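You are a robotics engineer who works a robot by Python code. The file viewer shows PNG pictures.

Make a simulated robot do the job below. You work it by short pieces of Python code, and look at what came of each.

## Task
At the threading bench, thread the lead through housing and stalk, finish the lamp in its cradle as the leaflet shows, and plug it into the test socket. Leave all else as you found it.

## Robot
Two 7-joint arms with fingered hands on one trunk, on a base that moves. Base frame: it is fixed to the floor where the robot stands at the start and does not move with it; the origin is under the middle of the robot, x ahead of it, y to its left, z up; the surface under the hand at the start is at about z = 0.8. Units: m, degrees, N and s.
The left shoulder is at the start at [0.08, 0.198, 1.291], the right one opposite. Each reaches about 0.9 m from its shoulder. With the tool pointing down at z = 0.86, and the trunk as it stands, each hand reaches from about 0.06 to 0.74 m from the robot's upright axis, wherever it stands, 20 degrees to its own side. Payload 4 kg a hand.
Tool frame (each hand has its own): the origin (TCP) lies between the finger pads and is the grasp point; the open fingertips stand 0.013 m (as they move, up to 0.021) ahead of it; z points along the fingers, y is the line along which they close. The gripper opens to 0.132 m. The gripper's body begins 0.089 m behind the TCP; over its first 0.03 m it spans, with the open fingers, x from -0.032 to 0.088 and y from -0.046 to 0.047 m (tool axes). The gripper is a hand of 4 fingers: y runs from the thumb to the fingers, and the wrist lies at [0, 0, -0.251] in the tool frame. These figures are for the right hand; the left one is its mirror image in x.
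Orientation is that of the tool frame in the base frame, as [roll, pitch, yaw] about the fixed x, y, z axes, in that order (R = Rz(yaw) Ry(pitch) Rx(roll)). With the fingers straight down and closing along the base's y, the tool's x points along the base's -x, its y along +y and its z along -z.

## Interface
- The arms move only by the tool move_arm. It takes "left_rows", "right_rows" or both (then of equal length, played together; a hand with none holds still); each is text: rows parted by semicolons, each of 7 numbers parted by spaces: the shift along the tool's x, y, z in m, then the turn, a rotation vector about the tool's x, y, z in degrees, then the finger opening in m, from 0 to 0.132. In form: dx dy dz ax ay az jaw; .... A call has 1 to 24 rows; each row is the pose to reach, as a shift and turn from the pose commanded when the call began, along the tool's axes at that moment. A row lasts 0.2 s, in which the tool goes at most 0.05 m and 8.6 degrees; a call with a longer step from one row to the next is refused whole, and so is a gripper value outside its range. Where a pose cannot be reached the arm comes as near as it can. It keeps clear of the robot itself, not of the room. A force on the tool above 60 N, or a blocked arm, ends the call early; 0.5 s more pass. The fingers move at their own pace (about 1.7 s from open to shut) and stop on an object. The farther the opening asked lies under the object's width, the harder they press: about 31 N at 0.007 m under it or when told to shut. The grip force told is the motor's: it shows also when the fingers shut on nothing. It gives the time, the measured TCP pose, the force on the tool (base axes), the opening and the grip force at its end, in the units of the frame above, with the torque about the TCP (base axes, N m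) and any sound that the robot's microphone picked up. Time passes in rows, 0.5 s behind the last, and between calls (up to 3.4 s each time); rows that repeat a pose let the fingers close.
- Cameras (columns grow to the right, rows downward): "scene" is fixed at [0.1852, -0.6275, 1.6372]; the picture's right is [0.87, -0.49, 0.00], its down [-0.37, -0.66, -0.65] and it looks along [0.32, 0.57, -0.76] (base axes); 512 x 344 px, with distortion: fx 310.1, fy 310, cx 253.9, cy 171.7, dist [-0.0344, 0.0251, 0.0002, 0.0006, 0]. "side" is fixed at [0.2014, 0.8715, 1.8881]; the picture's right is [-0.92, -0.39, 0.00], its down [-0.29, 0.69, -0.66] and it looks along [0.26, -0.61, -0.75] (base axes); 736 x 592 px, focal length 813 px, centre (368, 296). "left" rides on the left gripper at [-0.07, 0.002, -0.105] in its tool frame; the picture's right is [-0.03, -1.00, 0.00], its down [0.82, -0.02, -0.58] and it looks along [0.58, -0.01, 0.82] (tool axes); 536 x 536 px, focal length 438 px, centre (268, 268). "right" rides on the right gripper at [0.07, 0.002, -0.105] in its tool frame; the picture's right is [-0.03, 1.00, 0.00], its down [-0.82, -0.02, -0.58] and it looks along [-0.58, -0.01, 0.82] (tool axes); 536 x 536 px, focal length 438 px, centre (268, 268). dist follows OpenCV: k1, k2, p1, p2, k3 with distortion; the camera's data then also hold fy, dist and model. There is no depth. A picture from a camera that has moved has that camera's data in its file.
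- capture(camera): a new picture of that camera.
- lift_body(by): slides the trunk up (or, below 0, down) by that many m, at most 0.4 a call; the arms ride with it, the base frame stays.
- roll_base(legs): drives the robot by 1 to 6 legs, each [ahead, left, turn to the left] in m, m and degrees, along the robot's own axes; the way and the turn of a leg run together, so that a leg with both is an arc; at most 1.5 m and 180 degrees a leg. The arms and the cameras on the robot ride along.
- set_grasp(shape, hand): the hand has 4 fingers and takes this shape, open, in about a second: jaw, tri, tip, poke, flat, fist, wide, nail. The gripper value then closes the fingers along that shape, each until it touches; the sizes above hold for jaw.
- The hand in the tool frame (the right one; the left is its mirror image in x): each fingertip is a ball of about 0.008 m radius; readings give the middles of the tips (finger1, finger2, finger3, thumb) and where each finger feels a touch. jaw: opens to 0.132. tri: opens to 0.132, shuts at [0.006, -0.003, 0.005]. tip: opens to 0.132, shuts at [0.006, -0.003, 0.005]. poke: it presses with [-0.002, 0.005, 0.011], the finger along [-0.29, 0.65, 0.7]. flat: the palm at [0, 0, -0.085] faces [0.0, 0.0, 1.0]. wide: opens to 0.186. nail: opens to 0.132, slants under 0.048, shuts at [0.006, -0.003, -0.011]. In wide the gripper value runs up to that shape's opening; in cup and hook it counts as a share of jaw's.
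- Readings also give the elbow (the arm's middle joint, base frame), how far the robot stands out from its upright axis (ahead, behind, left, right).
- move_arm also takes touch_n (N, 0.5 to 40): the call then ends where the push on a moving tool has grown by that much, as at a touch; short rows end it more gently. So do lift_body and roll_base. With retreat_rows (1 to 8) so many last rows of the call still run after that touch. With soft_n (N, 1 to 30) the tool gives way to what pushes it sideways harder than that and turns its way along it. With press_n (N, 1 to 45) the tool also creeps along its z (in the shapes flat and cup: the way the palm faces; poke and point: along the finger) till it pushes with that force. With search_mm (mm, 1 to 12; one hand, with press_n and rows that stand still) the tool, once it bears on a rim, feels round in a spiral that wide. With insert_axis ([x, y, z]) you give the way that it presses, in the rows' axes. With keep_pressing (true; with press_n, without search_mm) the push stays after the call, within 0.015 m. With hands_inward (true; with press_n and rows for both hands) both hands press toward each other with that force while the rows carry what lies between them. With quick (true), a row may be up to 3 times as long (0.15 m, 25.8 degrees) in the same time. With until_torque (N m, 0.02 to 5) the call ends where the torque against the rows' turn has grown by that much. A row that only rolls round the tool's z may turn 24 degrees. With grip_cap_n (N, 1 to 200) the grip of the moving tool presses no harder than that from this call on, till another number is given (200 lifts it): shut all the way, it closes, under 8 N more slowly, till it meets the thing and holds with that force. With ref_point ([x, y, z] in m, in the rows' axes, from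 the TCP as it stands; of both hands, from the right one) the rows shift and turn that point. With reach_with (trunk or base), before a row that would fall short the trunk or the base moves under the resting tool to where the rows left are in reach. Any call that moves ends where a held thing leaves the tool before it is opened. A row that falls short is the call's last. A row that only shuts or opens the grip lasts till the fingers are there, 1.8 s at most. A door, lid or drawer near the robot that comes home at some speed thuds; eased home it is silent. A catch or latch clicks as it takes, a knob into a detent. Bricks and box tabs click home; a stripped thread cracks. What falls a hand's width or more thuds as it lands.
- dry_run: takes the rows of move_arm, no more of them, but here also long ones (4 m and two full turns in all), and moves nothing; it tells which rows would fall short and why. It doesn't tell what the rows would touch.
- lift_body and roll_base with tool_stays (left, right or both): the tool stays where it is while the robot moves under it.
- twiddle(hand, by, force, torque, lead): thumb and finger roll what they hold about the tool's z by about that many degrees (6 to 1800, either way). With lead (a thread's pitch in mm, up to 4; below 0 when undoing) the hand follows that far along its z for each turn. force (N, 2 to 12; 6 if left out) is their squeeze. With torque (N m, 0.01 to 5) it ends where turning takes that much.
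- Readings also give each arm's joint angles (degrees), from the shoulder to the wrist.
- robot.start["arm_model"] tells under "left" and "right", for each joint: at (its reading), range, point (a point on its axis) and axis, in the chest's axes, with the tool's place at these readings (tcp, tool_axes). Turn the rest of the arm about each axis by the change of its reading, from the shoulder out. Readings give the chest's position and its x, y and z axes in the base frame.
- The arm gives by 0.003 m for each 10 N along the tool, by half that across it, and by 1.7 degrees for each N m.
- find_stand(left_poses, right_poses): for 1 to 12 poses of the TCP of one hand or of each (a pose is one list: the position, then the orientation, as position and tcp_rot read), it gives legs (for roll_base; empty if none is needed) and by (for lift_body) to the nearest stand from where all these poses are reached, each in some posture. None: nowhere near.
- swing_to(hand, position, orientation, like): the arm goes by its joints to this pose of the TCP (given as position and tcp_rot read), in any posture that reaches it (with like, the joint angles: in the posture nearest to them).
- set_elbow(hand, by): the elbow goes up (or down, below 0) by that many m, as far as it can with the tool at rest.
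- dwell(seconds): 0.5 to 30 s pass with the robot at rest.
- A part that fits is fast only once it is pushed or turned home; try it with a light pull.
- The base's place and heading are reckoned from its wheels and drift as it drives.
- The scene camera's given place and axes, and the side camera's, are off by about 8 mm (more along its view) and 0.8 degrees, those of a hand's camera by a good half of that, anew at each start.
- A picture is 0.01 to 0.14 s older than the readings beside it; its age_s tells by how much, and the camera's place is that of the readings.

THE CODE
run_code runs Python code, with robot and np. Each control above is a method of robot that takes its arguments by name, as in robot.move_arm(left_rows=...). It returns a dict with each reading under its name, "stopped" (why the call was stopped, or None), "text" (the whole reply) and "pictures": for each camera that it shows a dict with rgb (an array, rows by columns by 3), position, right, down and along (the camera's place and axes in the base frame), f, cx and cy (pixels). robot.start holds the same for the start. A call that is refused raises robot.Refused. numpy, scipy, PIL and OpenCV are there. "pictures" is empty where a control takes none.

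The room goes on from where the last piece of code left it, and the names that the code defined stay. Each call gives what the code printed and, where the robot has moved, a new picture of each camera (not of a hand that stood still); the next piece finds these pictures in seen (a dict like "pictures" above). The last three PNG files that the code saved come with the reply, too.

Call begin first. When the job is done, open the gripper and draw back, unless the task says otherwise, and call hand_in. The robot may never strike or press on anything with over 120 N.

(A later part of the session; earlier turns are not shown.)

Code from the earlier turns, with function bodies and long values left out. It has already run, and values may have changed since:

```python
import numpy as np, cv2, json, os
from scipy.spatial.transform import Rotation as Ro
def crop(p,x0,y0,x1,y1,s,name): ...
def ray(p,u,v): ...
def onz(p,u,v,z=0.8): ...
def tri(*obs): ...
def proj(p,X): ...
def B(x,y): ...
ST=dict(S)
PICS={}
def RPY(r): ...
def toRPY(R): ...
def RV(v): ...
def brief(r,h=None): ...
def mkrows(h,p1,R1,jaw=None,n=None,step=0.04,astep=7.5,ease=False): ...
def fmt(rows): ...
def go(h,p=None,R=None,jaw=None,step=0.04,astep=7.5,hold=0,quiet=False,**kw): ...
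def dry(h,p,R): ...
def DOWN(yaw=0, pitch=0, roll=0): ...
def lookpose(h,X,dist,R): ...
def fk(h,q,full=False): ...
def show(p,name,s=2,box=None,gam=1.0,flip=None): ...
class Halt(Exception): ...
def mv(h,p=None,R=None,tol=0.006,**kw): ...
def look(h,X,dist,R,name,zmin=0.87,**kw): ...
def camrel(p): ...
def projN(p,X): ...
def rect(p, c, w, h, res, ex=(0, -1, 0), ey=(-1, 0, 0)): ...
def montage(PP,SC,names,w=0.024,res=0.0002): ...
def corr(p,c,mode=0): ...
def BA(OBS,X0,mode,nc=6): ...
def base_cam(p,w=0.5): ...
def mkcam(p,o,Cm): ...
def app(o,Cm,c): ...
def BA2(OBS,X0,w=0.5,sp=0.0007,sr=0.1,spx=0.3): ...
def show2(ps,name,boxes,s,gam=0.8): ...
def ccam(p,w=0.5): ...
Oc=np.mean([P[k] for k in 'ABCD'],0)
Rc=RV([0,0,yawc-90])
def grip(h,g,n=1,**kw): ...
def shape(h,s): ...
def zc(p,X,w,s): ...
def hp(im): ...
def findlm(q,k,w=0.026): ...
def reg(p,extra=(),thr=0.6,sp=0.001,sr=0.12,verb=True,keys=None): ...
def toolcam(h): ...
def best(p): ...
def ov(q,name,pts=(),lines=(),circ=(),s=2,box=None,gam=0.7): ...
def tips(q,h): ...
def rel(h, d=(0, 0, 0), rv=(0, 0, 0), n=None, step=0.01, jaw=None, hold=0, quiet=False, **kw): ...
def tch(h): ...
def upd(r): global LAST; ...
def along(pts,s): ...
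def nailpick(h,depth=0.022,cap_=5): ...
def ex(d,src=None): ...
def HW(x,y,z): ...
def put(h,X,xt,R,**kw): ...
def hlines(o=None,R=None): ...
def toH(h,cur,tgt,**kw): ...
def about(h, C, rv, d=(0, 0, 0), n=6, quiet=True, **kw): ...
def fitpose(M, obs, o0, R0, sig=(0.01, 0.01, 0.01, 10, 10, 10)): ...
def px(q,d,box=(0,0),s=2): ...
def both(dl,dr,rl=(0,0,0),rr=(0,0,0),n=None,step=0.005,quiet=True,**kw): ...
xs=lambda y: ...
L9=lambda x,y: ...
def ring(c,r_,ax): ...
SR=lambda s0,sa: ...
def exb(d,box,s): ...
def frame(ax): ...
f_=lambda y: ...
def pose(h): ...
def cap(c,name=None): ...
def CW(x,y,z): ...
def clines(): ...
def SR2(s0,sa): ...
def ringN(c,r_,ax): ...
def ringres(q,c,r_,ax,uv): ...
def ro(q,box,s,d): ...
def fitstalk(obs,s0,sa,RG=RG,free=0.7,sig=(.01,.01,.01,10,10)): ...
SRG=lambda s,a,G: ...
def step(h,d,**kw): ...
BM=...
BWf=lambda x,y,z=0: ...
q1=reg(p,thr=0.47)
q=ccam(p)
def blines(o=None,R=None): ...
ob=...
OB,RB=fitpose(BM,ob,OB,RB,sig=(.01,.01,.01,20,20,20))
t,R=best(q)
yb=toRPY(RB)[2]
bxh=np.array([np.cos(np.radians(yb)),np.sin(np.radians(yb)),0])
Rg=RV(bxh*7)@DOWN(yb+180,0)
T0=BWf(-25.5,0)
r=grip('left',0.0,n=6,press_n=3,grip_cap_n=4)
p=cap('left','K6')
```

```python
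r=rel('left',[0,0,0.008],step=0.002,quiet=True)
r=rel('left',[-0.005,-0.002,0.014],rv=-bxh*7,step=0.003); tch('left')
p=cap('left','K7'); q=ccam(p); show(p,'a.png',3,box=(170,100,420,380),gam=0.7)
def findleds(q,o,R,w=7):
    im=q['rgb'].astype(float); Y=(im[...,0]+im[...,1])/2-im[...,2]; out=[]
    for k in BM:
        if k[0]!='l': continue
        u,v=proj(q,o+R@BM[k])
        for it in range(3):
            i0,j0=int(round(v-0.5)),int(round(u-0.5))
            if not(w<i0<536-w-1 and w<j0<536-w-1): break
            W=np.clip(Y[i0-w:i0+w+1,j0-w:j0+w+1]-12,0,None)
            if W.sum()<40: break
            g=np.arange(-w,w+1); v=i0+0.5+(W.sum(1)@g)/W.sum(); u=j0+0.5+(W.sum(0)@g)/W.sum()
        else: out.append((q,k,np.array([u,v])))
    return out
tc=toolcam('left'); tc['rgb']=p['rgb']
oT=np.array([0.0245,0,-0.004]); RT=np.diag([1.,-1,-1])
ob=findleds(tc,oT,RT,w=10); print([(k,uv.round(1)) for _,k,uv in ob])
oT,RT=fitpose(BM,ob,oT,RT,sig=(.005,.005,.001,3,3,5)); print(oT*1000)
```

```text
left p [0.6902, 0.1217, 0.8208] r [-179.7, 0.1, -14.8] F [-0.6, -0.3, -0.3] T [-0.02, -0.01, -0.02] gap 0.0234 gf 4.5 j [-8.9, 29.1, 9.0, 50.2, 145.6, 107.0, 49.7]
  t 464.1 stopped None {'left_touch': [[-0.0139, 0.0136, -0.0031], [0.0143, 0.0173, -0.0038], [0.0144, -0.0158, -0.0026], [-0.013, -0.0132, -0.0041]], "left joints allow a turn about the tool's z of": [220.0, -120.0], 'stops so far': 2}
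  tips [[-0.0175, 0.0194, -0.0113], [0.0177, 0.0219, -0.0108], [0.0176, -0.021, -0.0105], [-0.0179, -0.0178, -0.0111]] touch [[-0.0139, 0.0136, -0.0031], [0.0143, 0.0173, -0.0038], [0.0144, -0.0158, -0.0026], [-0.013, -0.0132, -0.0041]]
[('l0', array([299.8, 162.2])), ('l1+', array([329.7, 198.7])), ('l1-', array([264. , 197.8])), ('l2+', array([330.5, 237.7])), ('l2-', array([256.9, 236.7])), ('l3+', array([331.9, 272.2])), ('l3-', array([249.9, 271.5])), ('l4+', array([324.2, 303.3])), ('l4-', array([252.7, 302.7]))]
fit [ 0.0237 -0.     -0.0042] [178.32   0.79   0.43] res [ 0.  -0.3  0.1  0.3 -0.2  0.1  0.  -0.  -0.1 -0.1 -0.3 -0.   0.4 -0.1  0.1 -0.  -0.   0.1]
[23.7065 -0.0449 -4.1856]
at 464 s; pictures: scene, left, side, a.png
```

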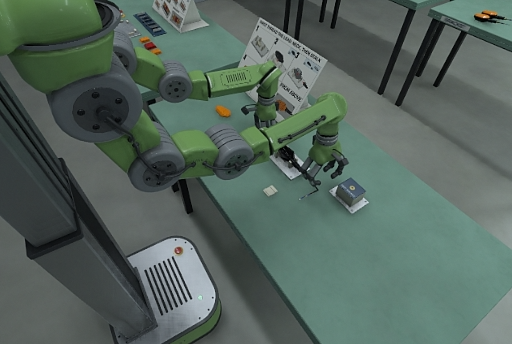

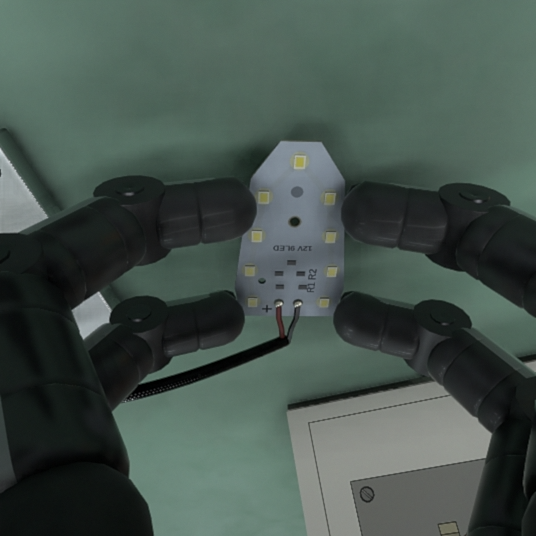

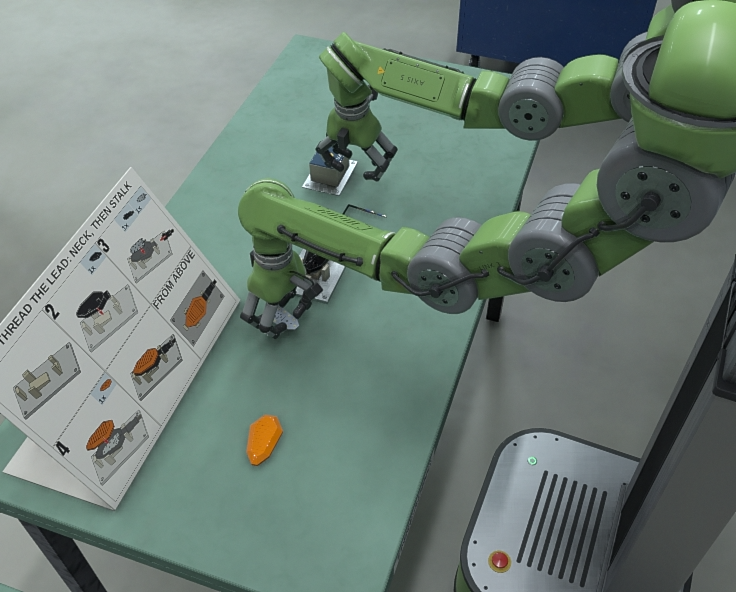

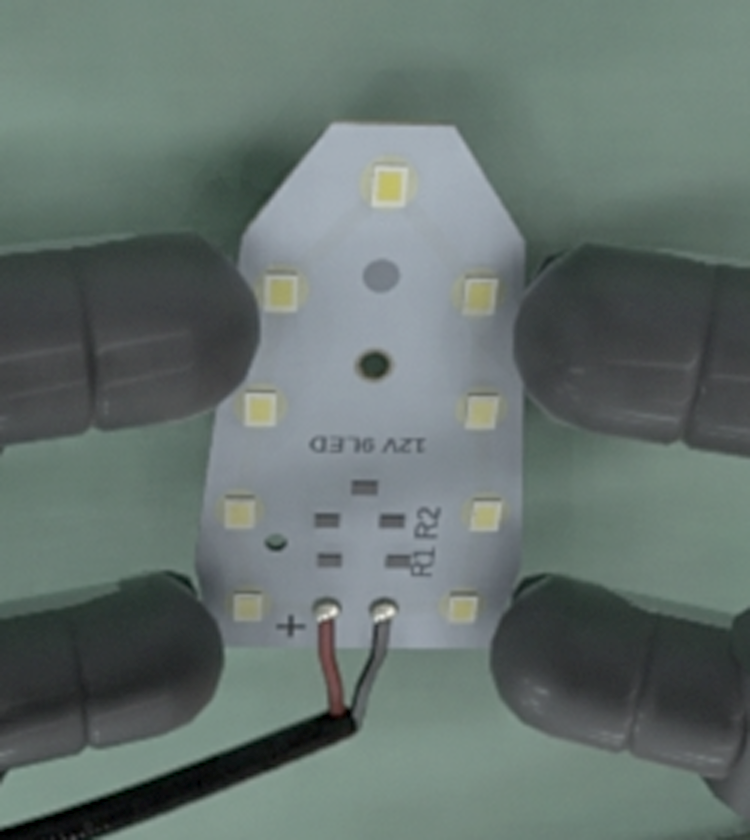

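```python
JT=oT+RT@BM['J']
t,R=pose('left'); Jw=t+R@JT; print('J',Rc.T@(Jw-Oc)*1000)
Rb=Rc@RT.T   # tool attitude with the board level along the cradle
print(toRPY(Rb))
rv=Ro.from_matrix(Rb@R.T).as_rotvec(degrees=True); print(rv)
r=about('left',Jw,rv,d=CW(-146,0,60)-Jw,n=22,quiet=False); tch('left')
p=cap('left','K8'); ql=reg(p,thr=0.47); show(p,'a.png',2,gam=0.7)
p=cap('right','K8r'); qr=reg(p,thr=0.47); show(p,'b.png',2,gam=0.7)
```

```text
J [-142.2813   41.4866   24.5909]
[-178.309     0.7767  -85.7405]
[  1.5037  -0.6798 -70.9466]
left p [0.6801, 0.1482, 0.8544] r [-178.4, 0.5, -85.7] F [0.0, -0.3, -0.2] T [0.03, 0.01, -0.03] gap 0.0234 gf 3.9 j [-6.3, 18.5, 22.2, 55.4, 140.7, 115.7, -28.3]
  t 468.9 stopped None {'left_touch': [[-0.0143, 0.0147, -0.0032], [0.0129, 0.0164, -0.0028], [0.0139, -0.0166, -0.0037], [-0.0133, -0.0127, -0.0036]], "left joints allow a turn about the tool's z of": [150.0, -200.0], 'stops so far': 2}
  tips [[-0.0175, 0.0194, -0.0113], [0.0177, 0.0219, -0.0108], [0.0176, -0.021, -0.0105], [-0.0179, -0.0178, -0.0111]] touch [[-0.0143, 0.0147, -0.0032], [0.0129, 0.0164, -0.0028], [0.0139, -0.0166, -0.0037], [-0.0133, -0.0127, -0.0036]]
reg [('A', 0.48), ('B', 0.63), ('C', 0.75)] shift [1.  0.1 0.4] rot [-0.02  0.01  0.01] res [ 0.1  0.2  0.1 -0.1 -0.2 -0. ]
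reg [('A', 0.53)] shift [-0.   0.3  0.4] rot [-0.05  0.01  0.  ] res [0.  0.1]
at 469 s; pictures: scene, left, side, a.png, b.png
```

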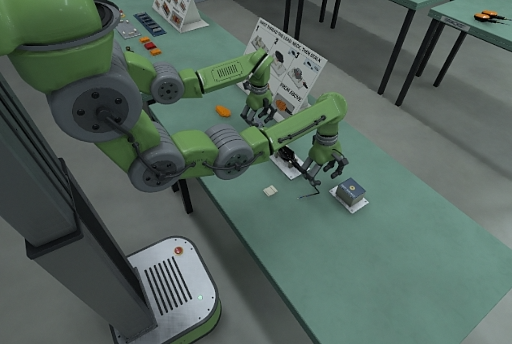

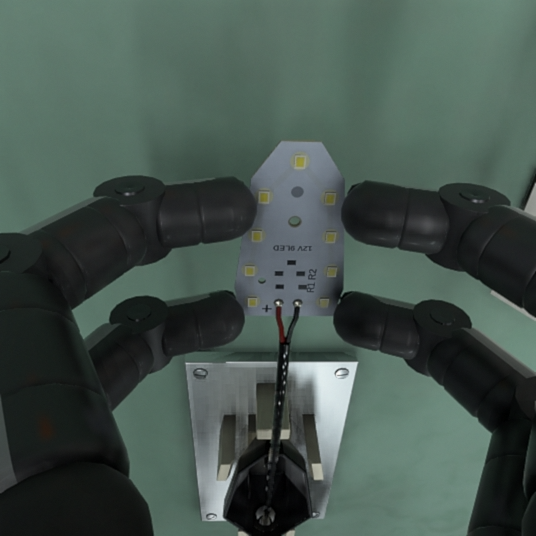

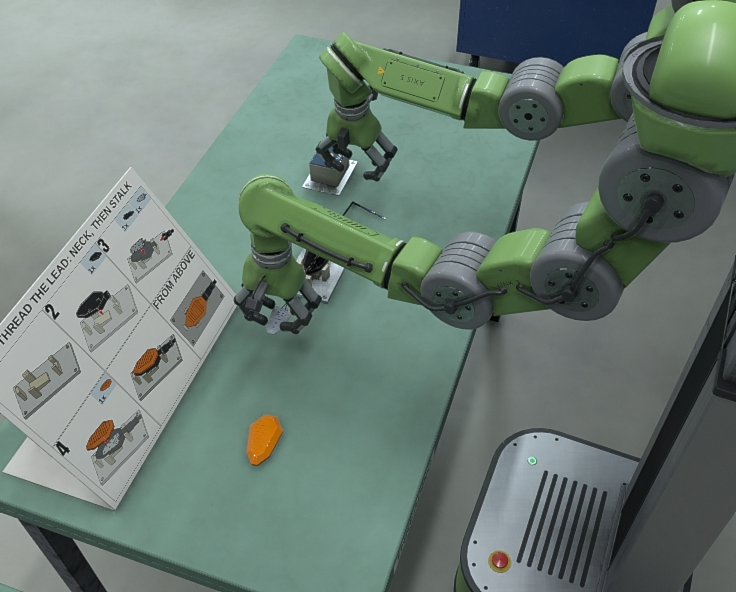

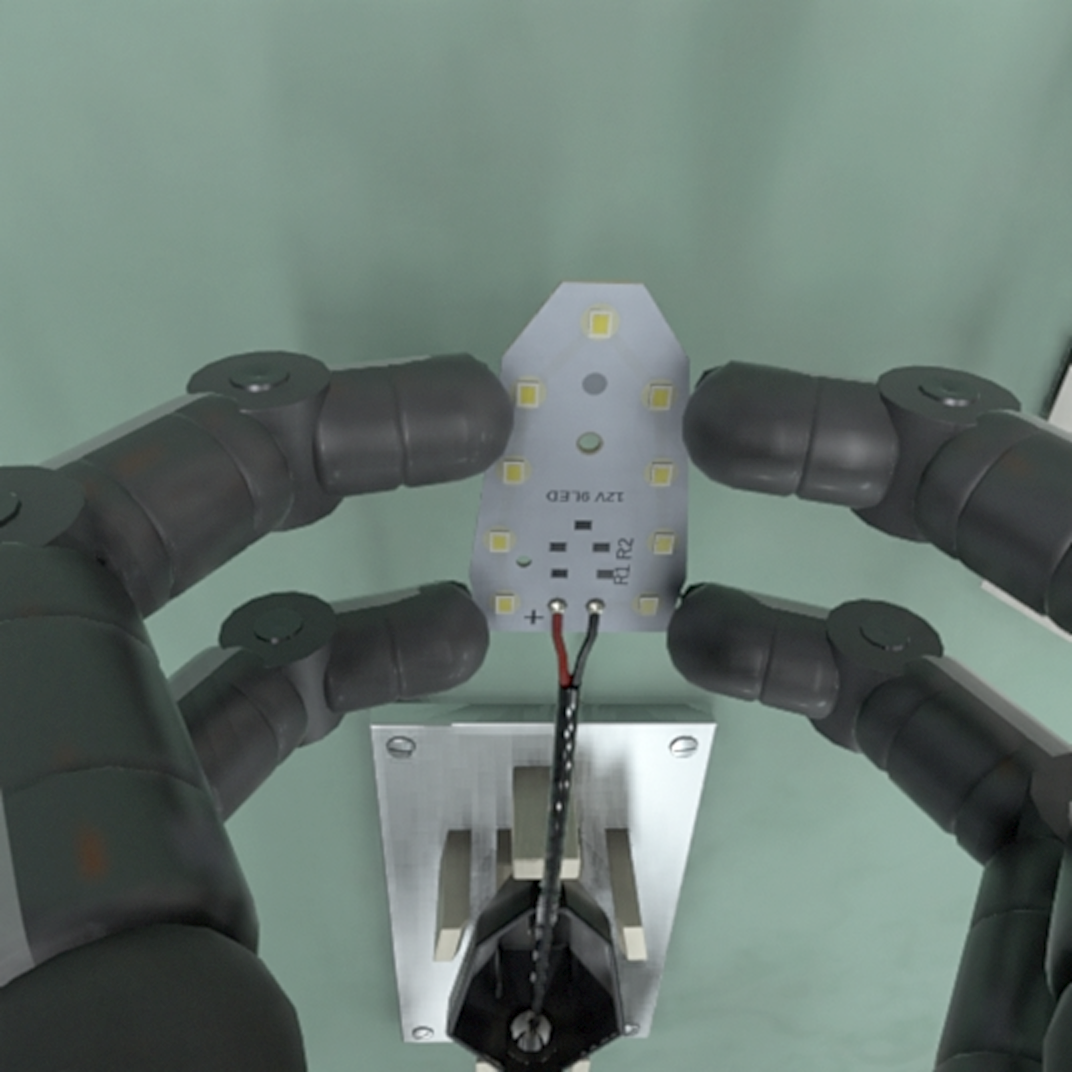

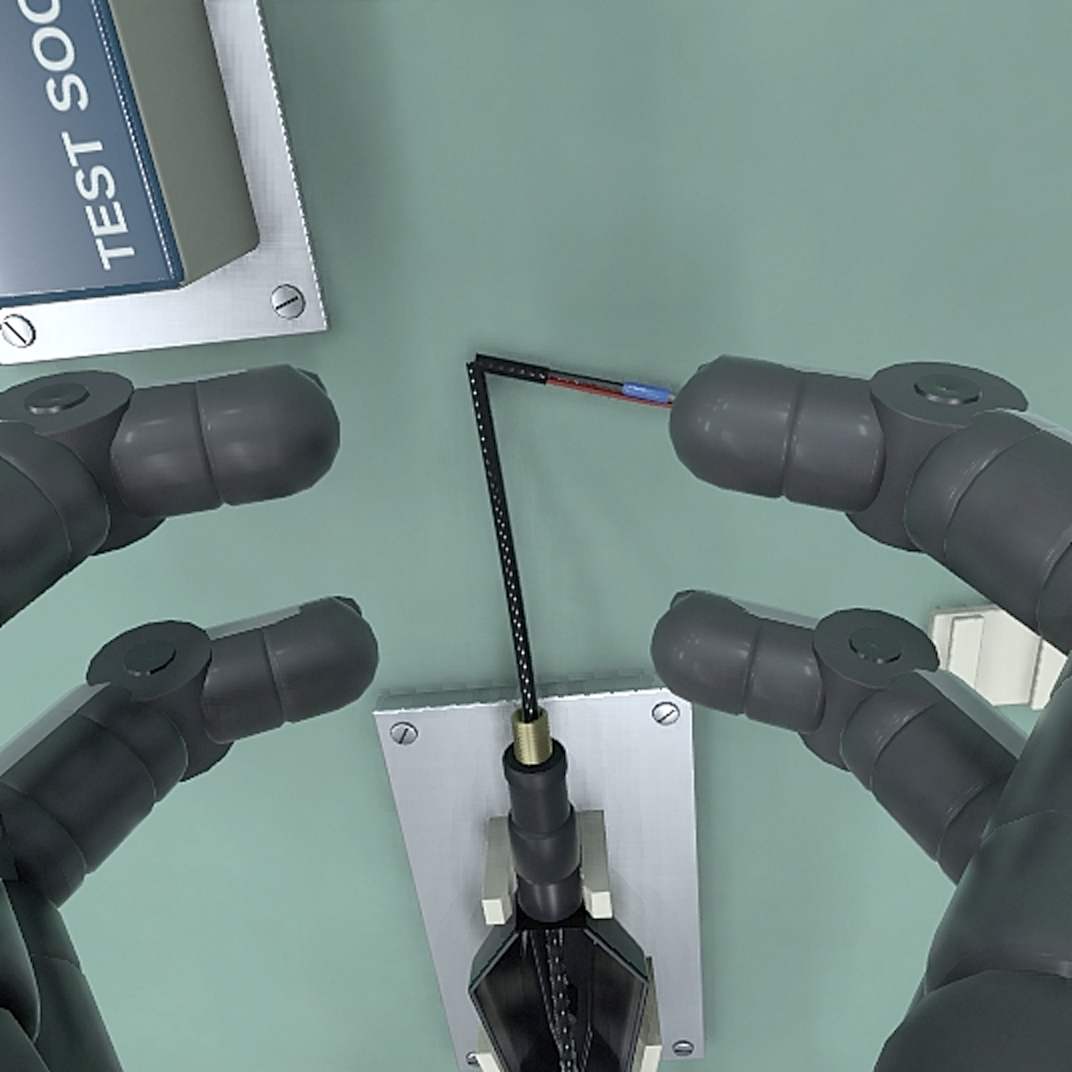

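```python
def Jc():
    t,R=pose('left'); return (Rc.T@(t+R@JT-Oc)*1000).round(1)
r=rel('left',Rc@np.array([40,0,-4])/1000,step=0.003,touch_n=3); print(Jc()); tch('left')
p=cap('left','K9'); ql=reg(p,thr=0.47); show(p,'a.png',2,gam=0.7)
p=cap('right','K9r'); qr=reg(p,thr=0.47); show(p,'b.png',2,gam=0.7)
```

```text
left p [0.6834, 0.1096, 0.8526] r [-178.3, 0.5, -85.6] F [0.6, -0.1, -0.3] T [0.02, -0.01, -0.02] gap 0.0234 gf 3.5 j [-10.7, 21.2, 20.2, 53.4, 141.5, 113.9, -22.9]
  t 472.1 stopped None {'left_touch': [[-0.0141, 0.0135, -0.0039], [0.014, 0.0164, -0.003], [0.0143, -0.0166, -0.0031], [-0.0127, -0.0135, -0.0037]], "left joints allow a turn about the tool's z of": [150.0, -190.0], 'stops so far': 2}
[-106.3    0.1   56.1]
  tips [[-0.0175, 0.0194, -0.0113], [0.0177, 0.0219, -0.0108], [0.0176, -0.021, -0.0105], [-0.0179, -0.0178, -0.0111]] touch [[-0.0141, 0.0135, -0.0039], [0.014, 0.0164, -0.003], [0.0143, -0.0166, -0.0031], [-0.0127, -0.0135, -0.0037]]
reg [('C', 0.77), ('D', 0.59)] shift [ 0.  -0.5 -0.2] rot [-0.01  0.01  0.02] res [ 0.3 -0.1 -0.3  0.1]
reg [('A', 0.53)] shift [-0.   0.3  0.4] rot [-0.05  0.01  0.  ] res [0.  0.1]
at 472 s; pictures: scene, left, side, a.png, b.png
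```

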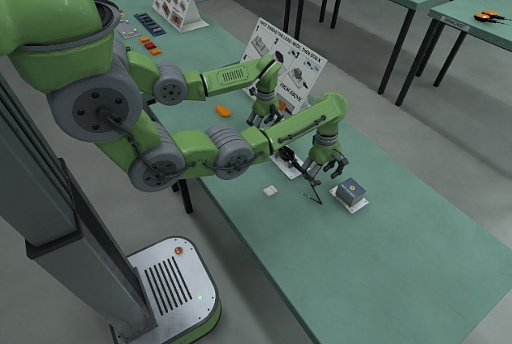

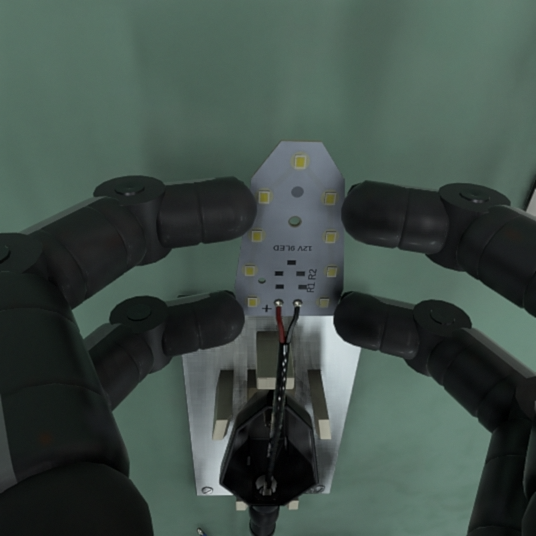

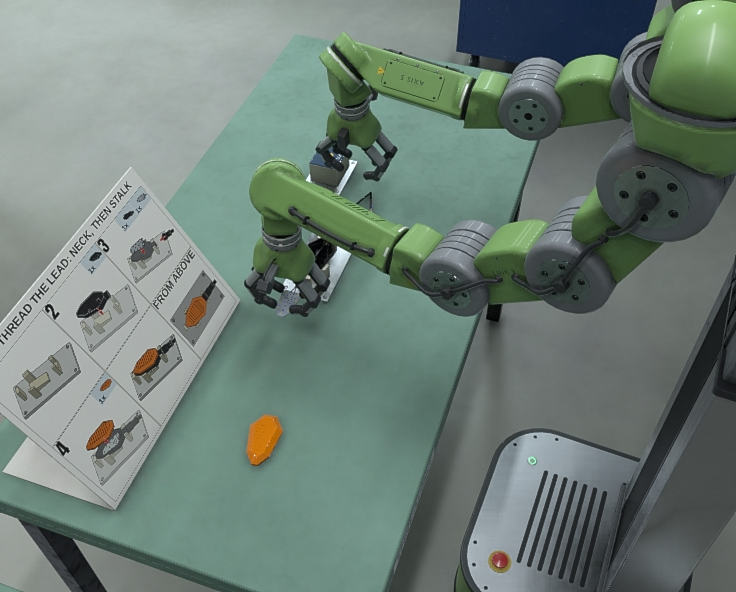

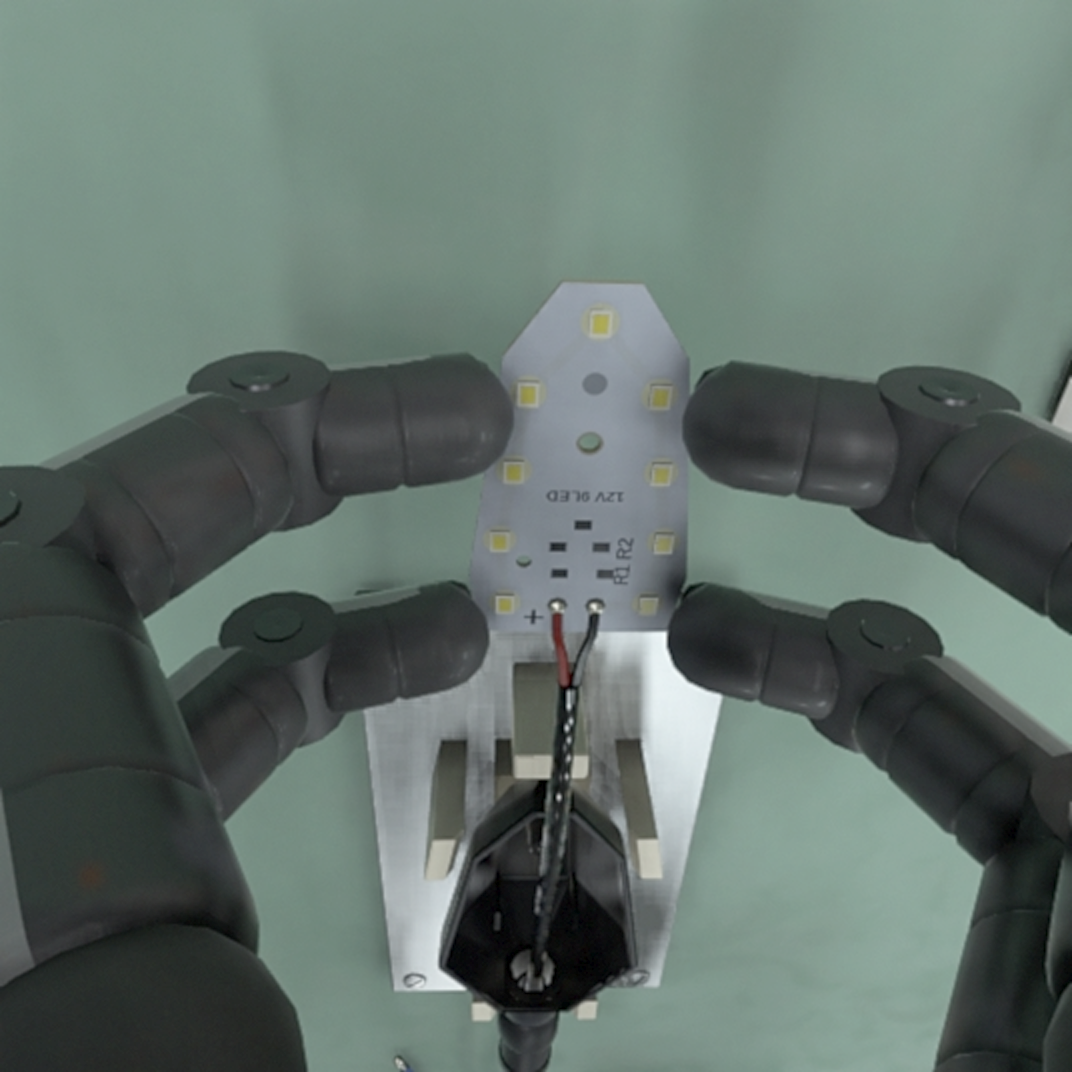

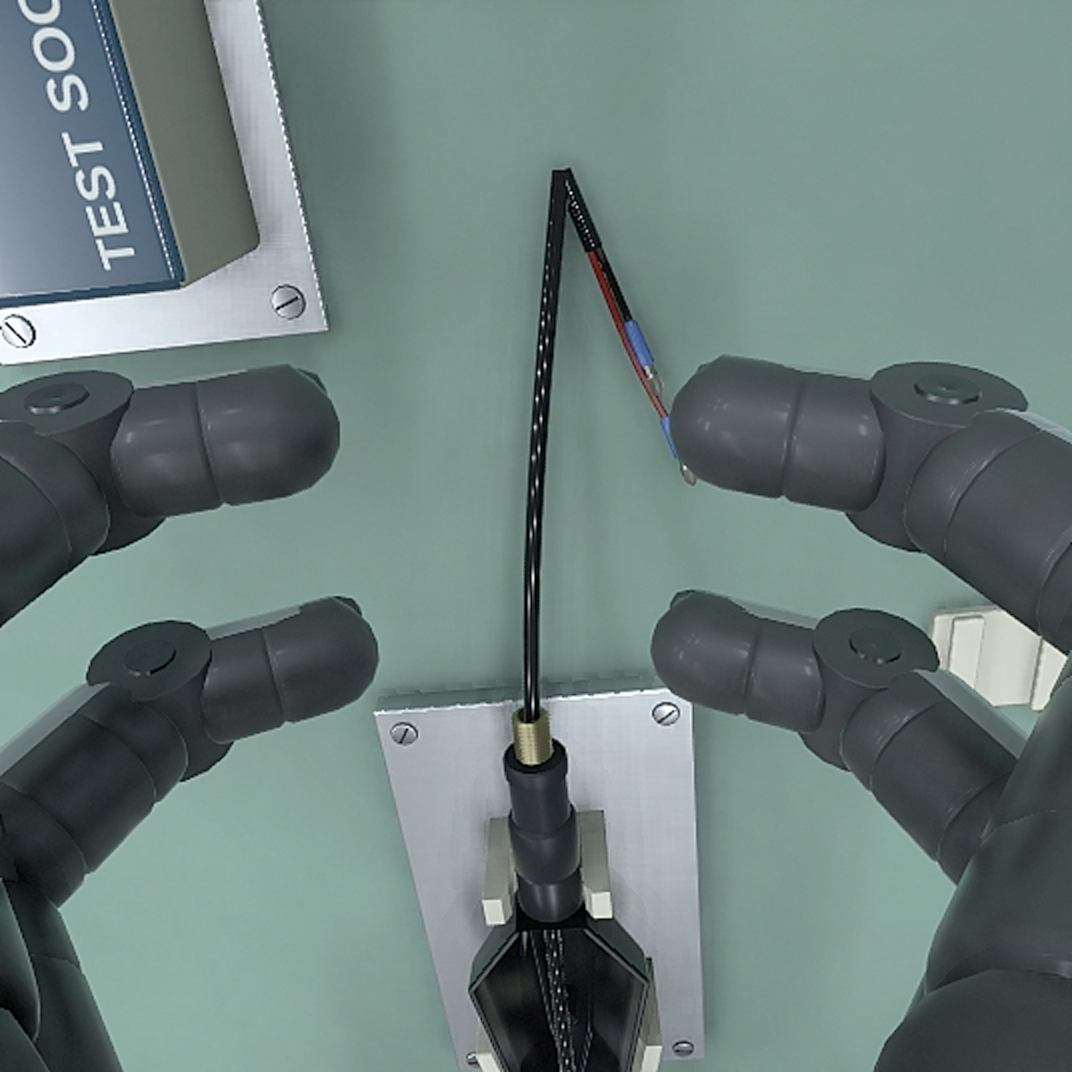

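```python
qa=qr
mv('right',np.array([0.66,-0.25,0.90]),DOWN(120,0),jaw=0.10)
p=look('right',np.array([0.69,-0.235,0.805]),0.18,DOWN(160,0),'M0',zmin=0.88); qb=reg(p,thr=0.47); show(qb,'a.png',2,gam=0.8)
show(qa,'b.png',5,box=(250,70,370,260),gam=0.7)
```

```text
M0 [ 0.745  -0.2567  0.8836] err 0.0011 [6.1, 35.7, 26.7, 23.9, 146.9, 104.2, -108.2]
no landmarks
at 475 s; pictures: scene, right, side, a.png, b.png
```

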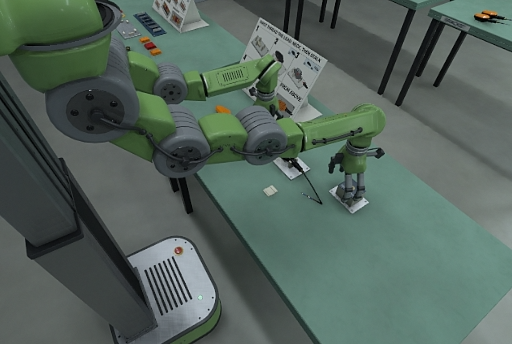

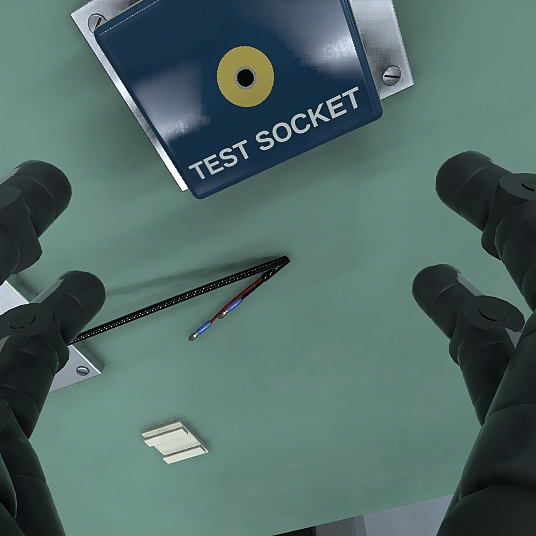

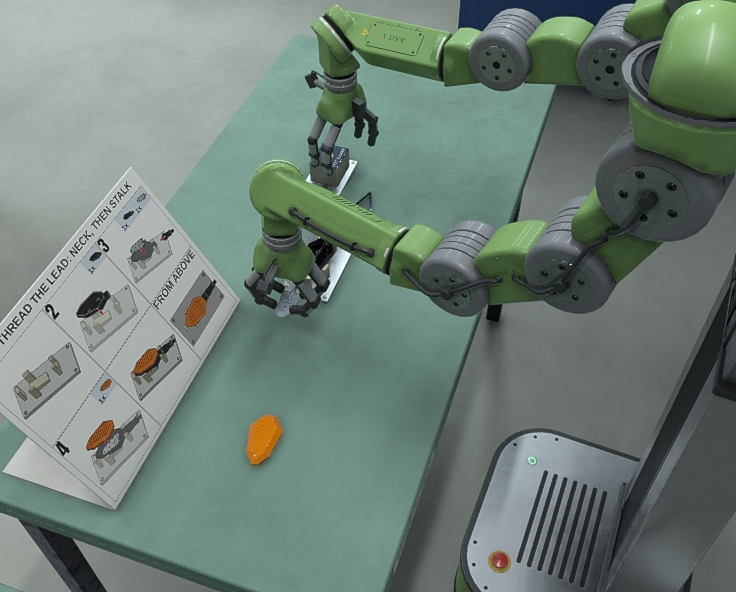

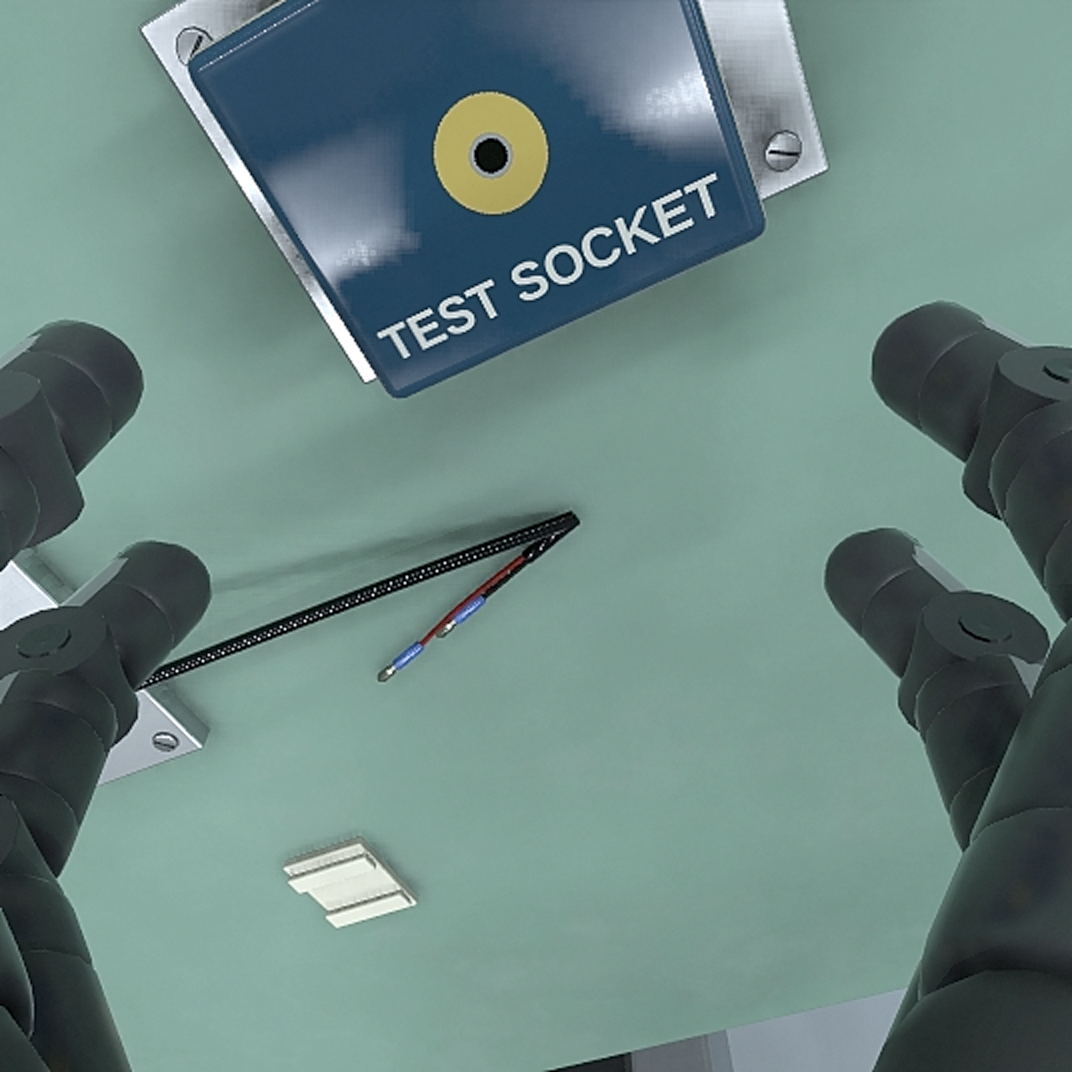

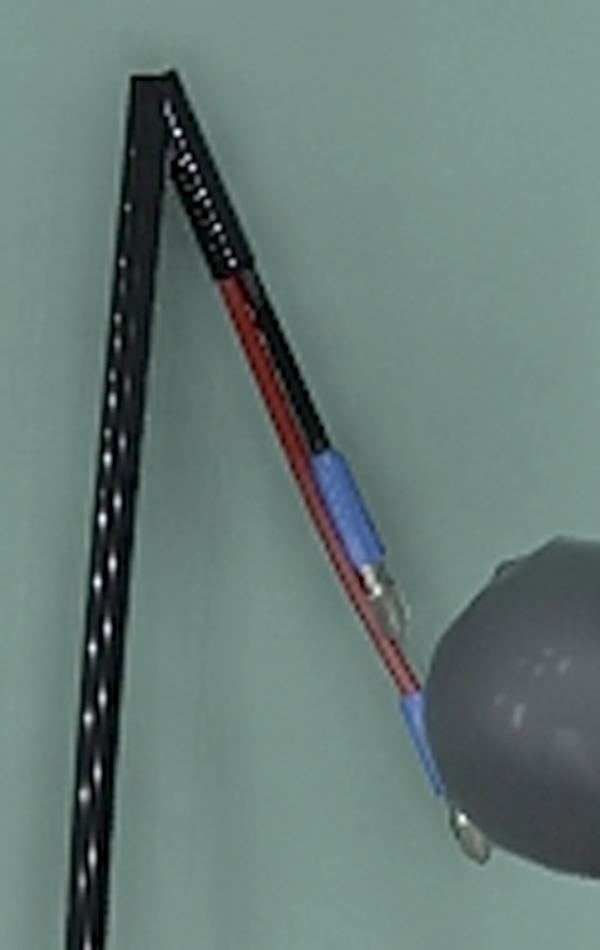

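```python
PJ,e=tri((qa,250+155/5,70+78/5),(qb,575/2,518/2)); print('joint',PJ,e)
PT,e=tri((qa,250+484/5,70+860/5),(qb,379/2,681/2)); print('tip',PT,e,np.linalg.norm(PT-PJ))
for i,k in enumerate(['R0','R1','R2']): show(PICS[k],'abc'[i]+'.png',2,gam=0.8)
```

```text
joint [ 0.6872 -0.2491  0.8031] [0.06, 0.06]
tip [ 0.6568 -0.1773  0.8064] [0.34, 0.34] 0.07798136198081841
at 475 s; pictures: a.png, b.png, c.png
```

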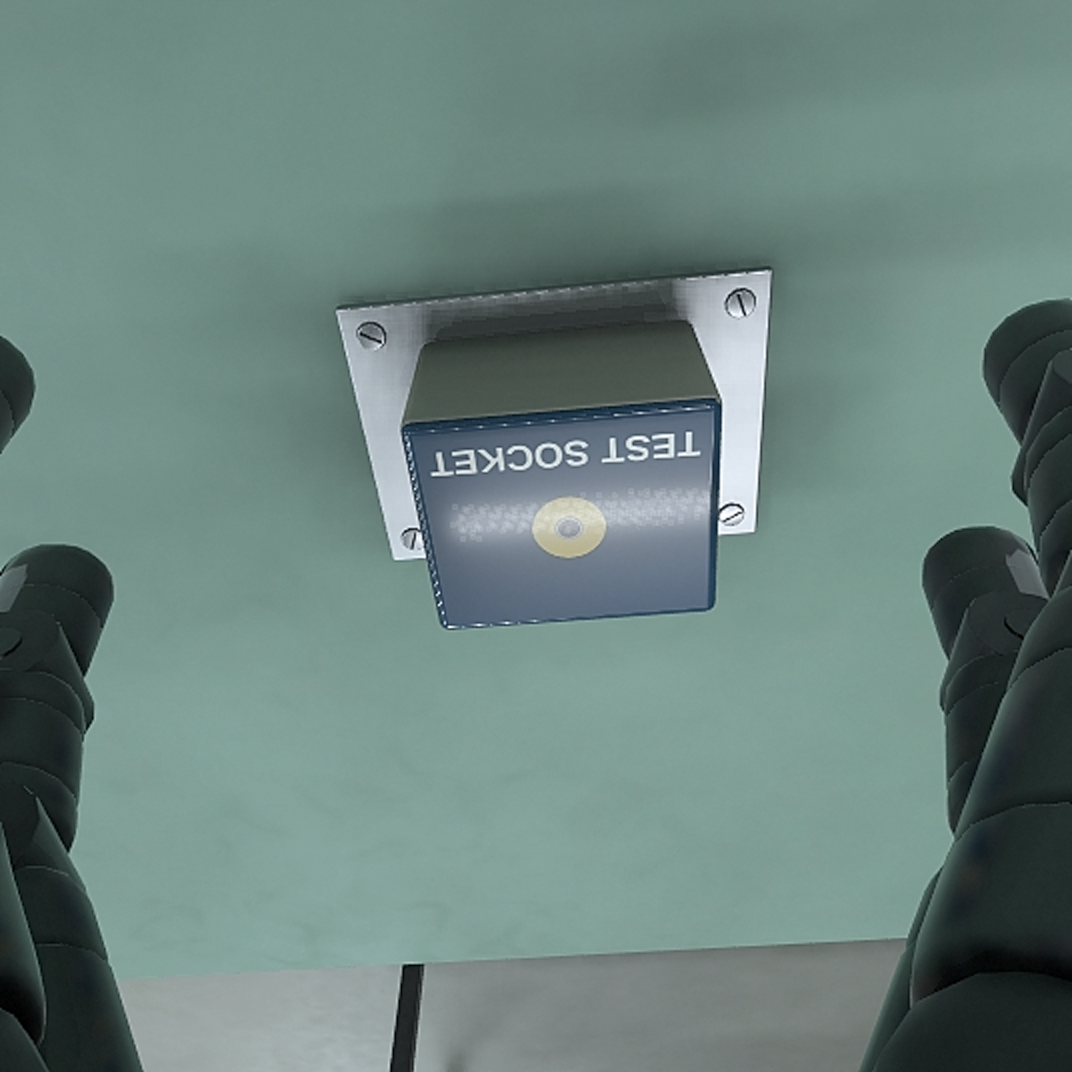

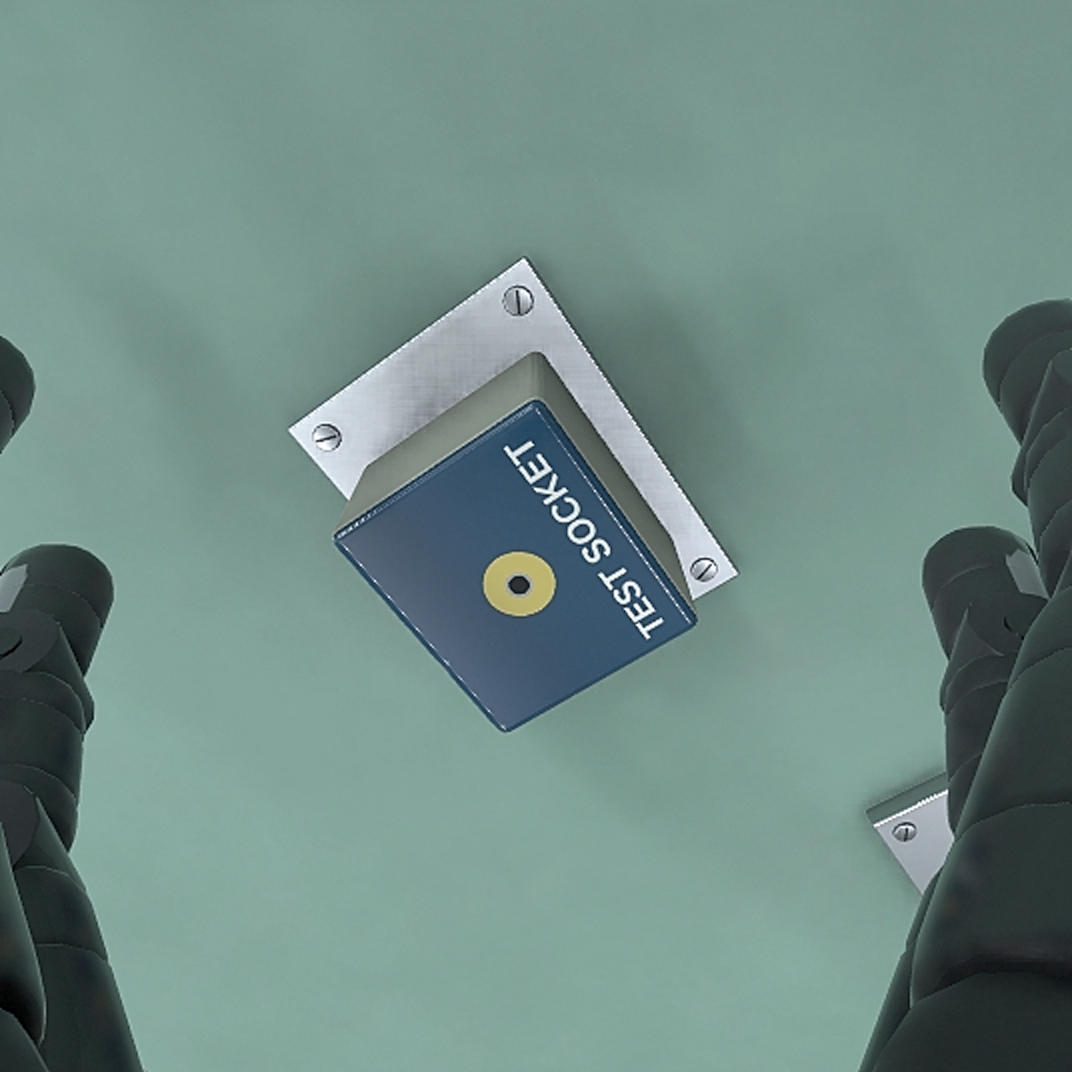

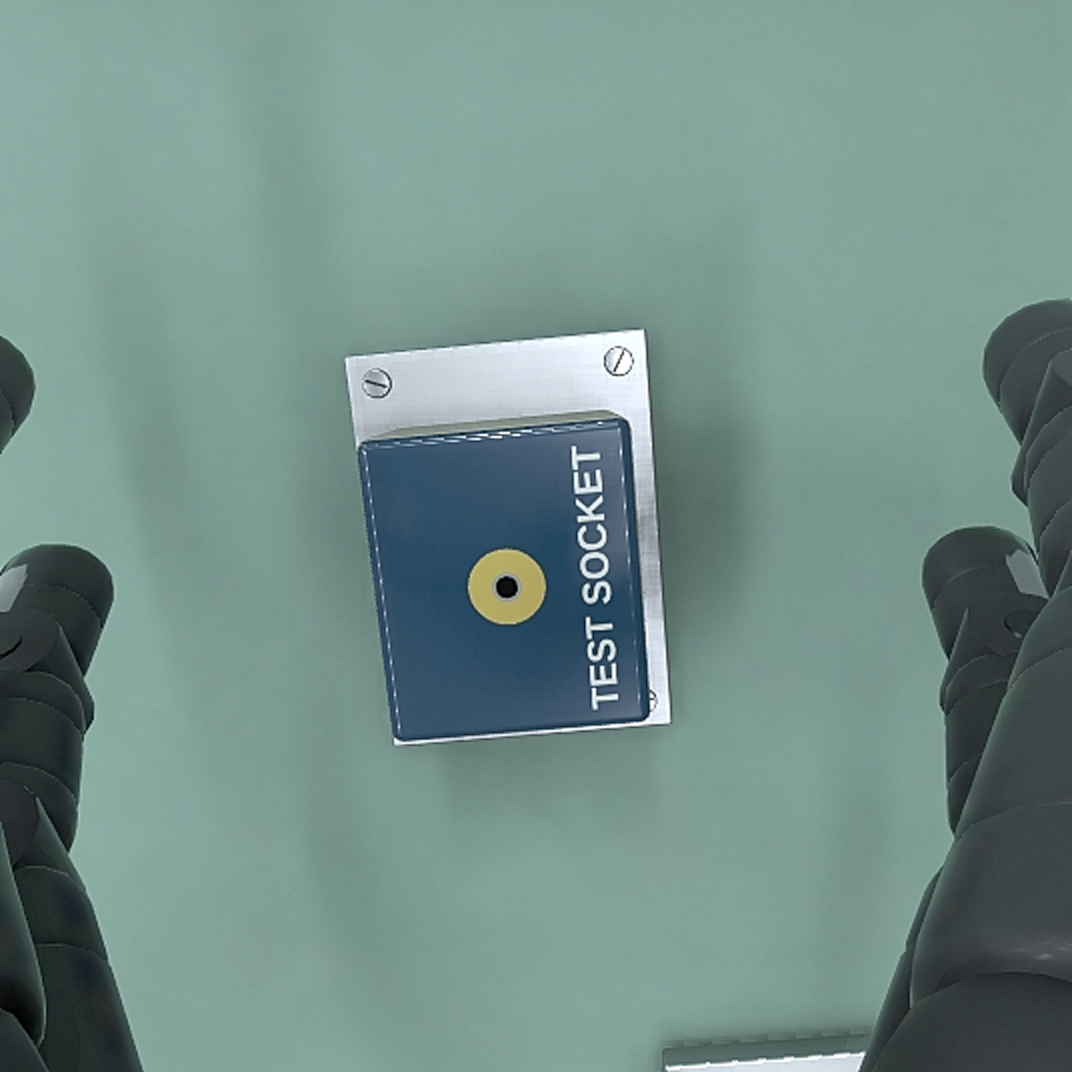

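```python
c0,c1,c2=[ccam(PICS[k]) for k in['R0','R1','R2']]
SO={'hole':[(c0,569,527),(c1,520,584),(c2,507,587)],'k1':[(c0,741,303),(c1,705,570)],'k2':[(c0,371,336),(c1,518,301),(c2,619,361)],'k4':[(c1,327,437),(c2,377,383)]}
SK={}
for k,L in SO.items():
    SK[k],e=tri(*[(c,u/2,v/2) for c,u,v in L]); print(k,SK[k],e)
SK['k3']=SK['k1']+SK['k4']-SK['k2']
for k,(c,u,v) in [('hole',(qb,491,154)),('k2',(qb,783,151)),('k3',(qb,194,46)),('k1',(qa,288,301)),('k3',(qa,17,331))]:
    print(k,((onz(c,u/2,v/2,SK[k][2])-SK[k])*1000).round(1))
mv('right',np.array([0.68,-0.22,0.90]),DOWN(100,0))
r=shape('right','poke'); print(ST['right_fingertips'])
```

```text
hole [ 0.7844 -0.2686  0.8518] [0.2, 0.41, 0.6]
k1 [ 0.7494 -0.2239  0.8062] [0.08, 0.08]
k2 [ 0.7559 -0.3174  0.8058] [0.27, 0.45, 0.68]
k4 [ 0.8186 -0.3136  0.8082] [0.5, 0.5]
hole [-0.3 -0.1  0. ]
k2 [-0.3  0.   0. ]
k3 [ 1.1 -0.9  0. ]
k1 [-0.1 -0.8  0. ]
k3 [-0.9 -0.7  0. ]
[[0.0178, 0.0103, -0.03], [-0.0176, 0.0086, -0.0321], [-0.0172, -0.0093, -0.0316], [0.0011, 0.0021, 0.0066]]
at 479 s; pictures: scene, right, side
```

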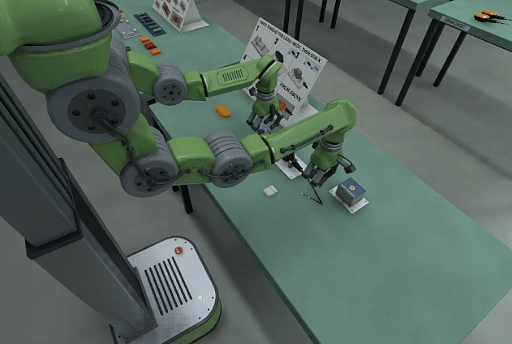

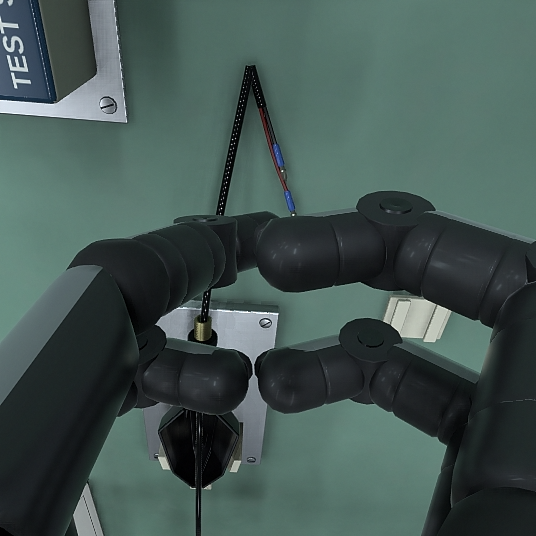

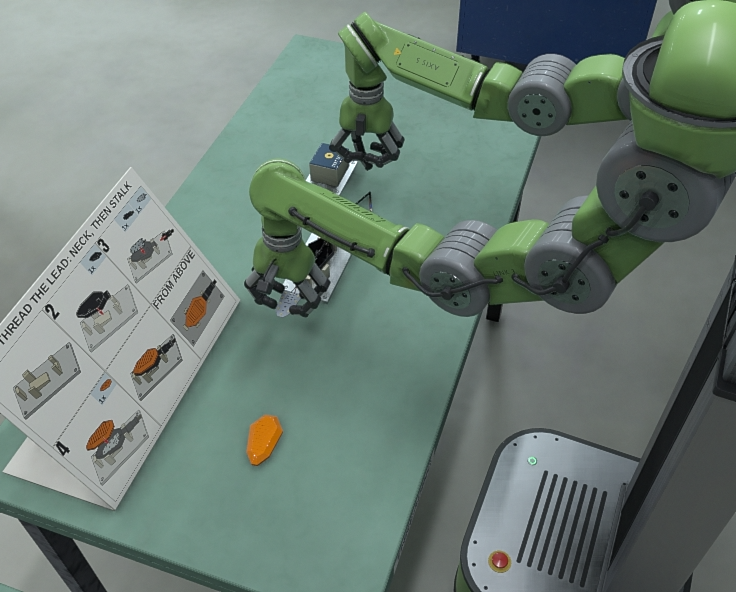

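```python
NTr=np.array([0.0015,0.0005,0.0163])
Rp=DOWN(23,0)
S0=np.array([0.676,-0.187,0.8])
put('right',S0+[0,0,0.07],NTr,Rp)
put('right',S0+[0,0,0.012],NTr,Rp,step=0.01,touch_n=3)
r=rel('right',[0,0,-0.016],step=0.001,touch_n=1.5,quiet=True); tch('right')
print('nail',pose('right')[0]+pose('right')[1]@NTr)
p=cap('right'); show(p,'a.png',2,gam=0.7)
R0=pose('right')[1]
r=about('right',np.r_[PJ[:2],0.8],[0,0,120],n=24,press_n=1.5,insert_axis=list(R0.T@np.array([0,0,-1.])),quiet=False)
R0=pose('right')[1]
r=rel('right',-R0[:,0]*0.004+[0,0,0.002],quiet=True)
r=rel('right',[0,0,0.07],step=0.015,quiet=True)
r=shape('right','nail')
mv('right',np.array([0.68,-0.27,0.90]),DOWN(150,0),jaw=0.08)
p=cap('right','M1'); qb=ccam(p); show(qb,'b.png',2,gam=0.8); tch('left')
```

```text
right p [0.6773, -0.1858, 0.8155] r [-179.9, 0.0, -156.7] F [-0.8, -0.6, 1.5] T [-0.01, 0.02, -0.05] gap 0.0 gf 0.1 j [-1.0, 20.0, 19.5, 49.5, 145.5, 107.8, 33.6]
  t 488.0 stopped stopped in row 16 (right hand): the force on the tool changed by as much as was asked; the commanded pose now lies on the row's line, as far along as the tool got {'left_touch': [[-0.0144, 0.0138, -0.0026], [0.0143, 0.0167, -0.0031], [0.0143, -0.0158, -0.0026], [-0.0127, -0.013, -0.004]], 'right_touch': [None, None, None, [0.0024, 0.0017, 0.0161]], "right joints allow a turn about the tool's z of": [140.0, -210.0], 'stops so far': 2, 'stopped in row 16 (right hand)': "the force on the tool changed by as much as was asked; the commanded pose now lies on the row's line, as far along as the tool got"}
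  tips [[0.0183, 0.0107, -0.0333], [-0.0172, 0.0116, -0.0336], [-0.0186, -0.0102, -0.0326], [-0.0006, 0.0013, 0.0056]] touch [None, None, None, [0.0024, 0.0017, 0.0161]]
nail [ 0.6774 -0.1863  0.7992]
right p [0.6338, -0.2868, 0.816] r [-179.9, 0.1, -36.6] F [-0.6, 2.6, 3.1] T [0.02, 0.02, 0.0] gap 0.0 gf 0.2 j [11.6, 6.5, 35.1, 48.2, 145.2, 109.0, -99.7]
  t 493.2 stopped None {'left_touch': [[-0.014, 0.0141, -0.0026], [0.0142, 0.0165, -0.0028], [0.0139, -0.0156, -0.0023], [-0.0132, -0.0136, -0.0043]], 'right_touch': [None, None, None, [0.0022, 0.0, 0.013]], "right joints allow a turn about the tool's z of": [270.0, -70.0], 'stops so far': 2}
  tips [[-0.0175, 0.0194, -0.0113], [0.0177, 0.0219, -0.0108], [0.0176, -0.021, -0.0105], [-0.0178, -0.0188, -0.0111]] touch [[-0.015, 0.0137, -0.0029], [0.0135, 0.0171, -0.0032], [0.0139, -0.0155, -0.0029], [-0.013, -0.0137, -0.0038]]
at 498 s; pictures: scene, right, side, a.png, b.png
```

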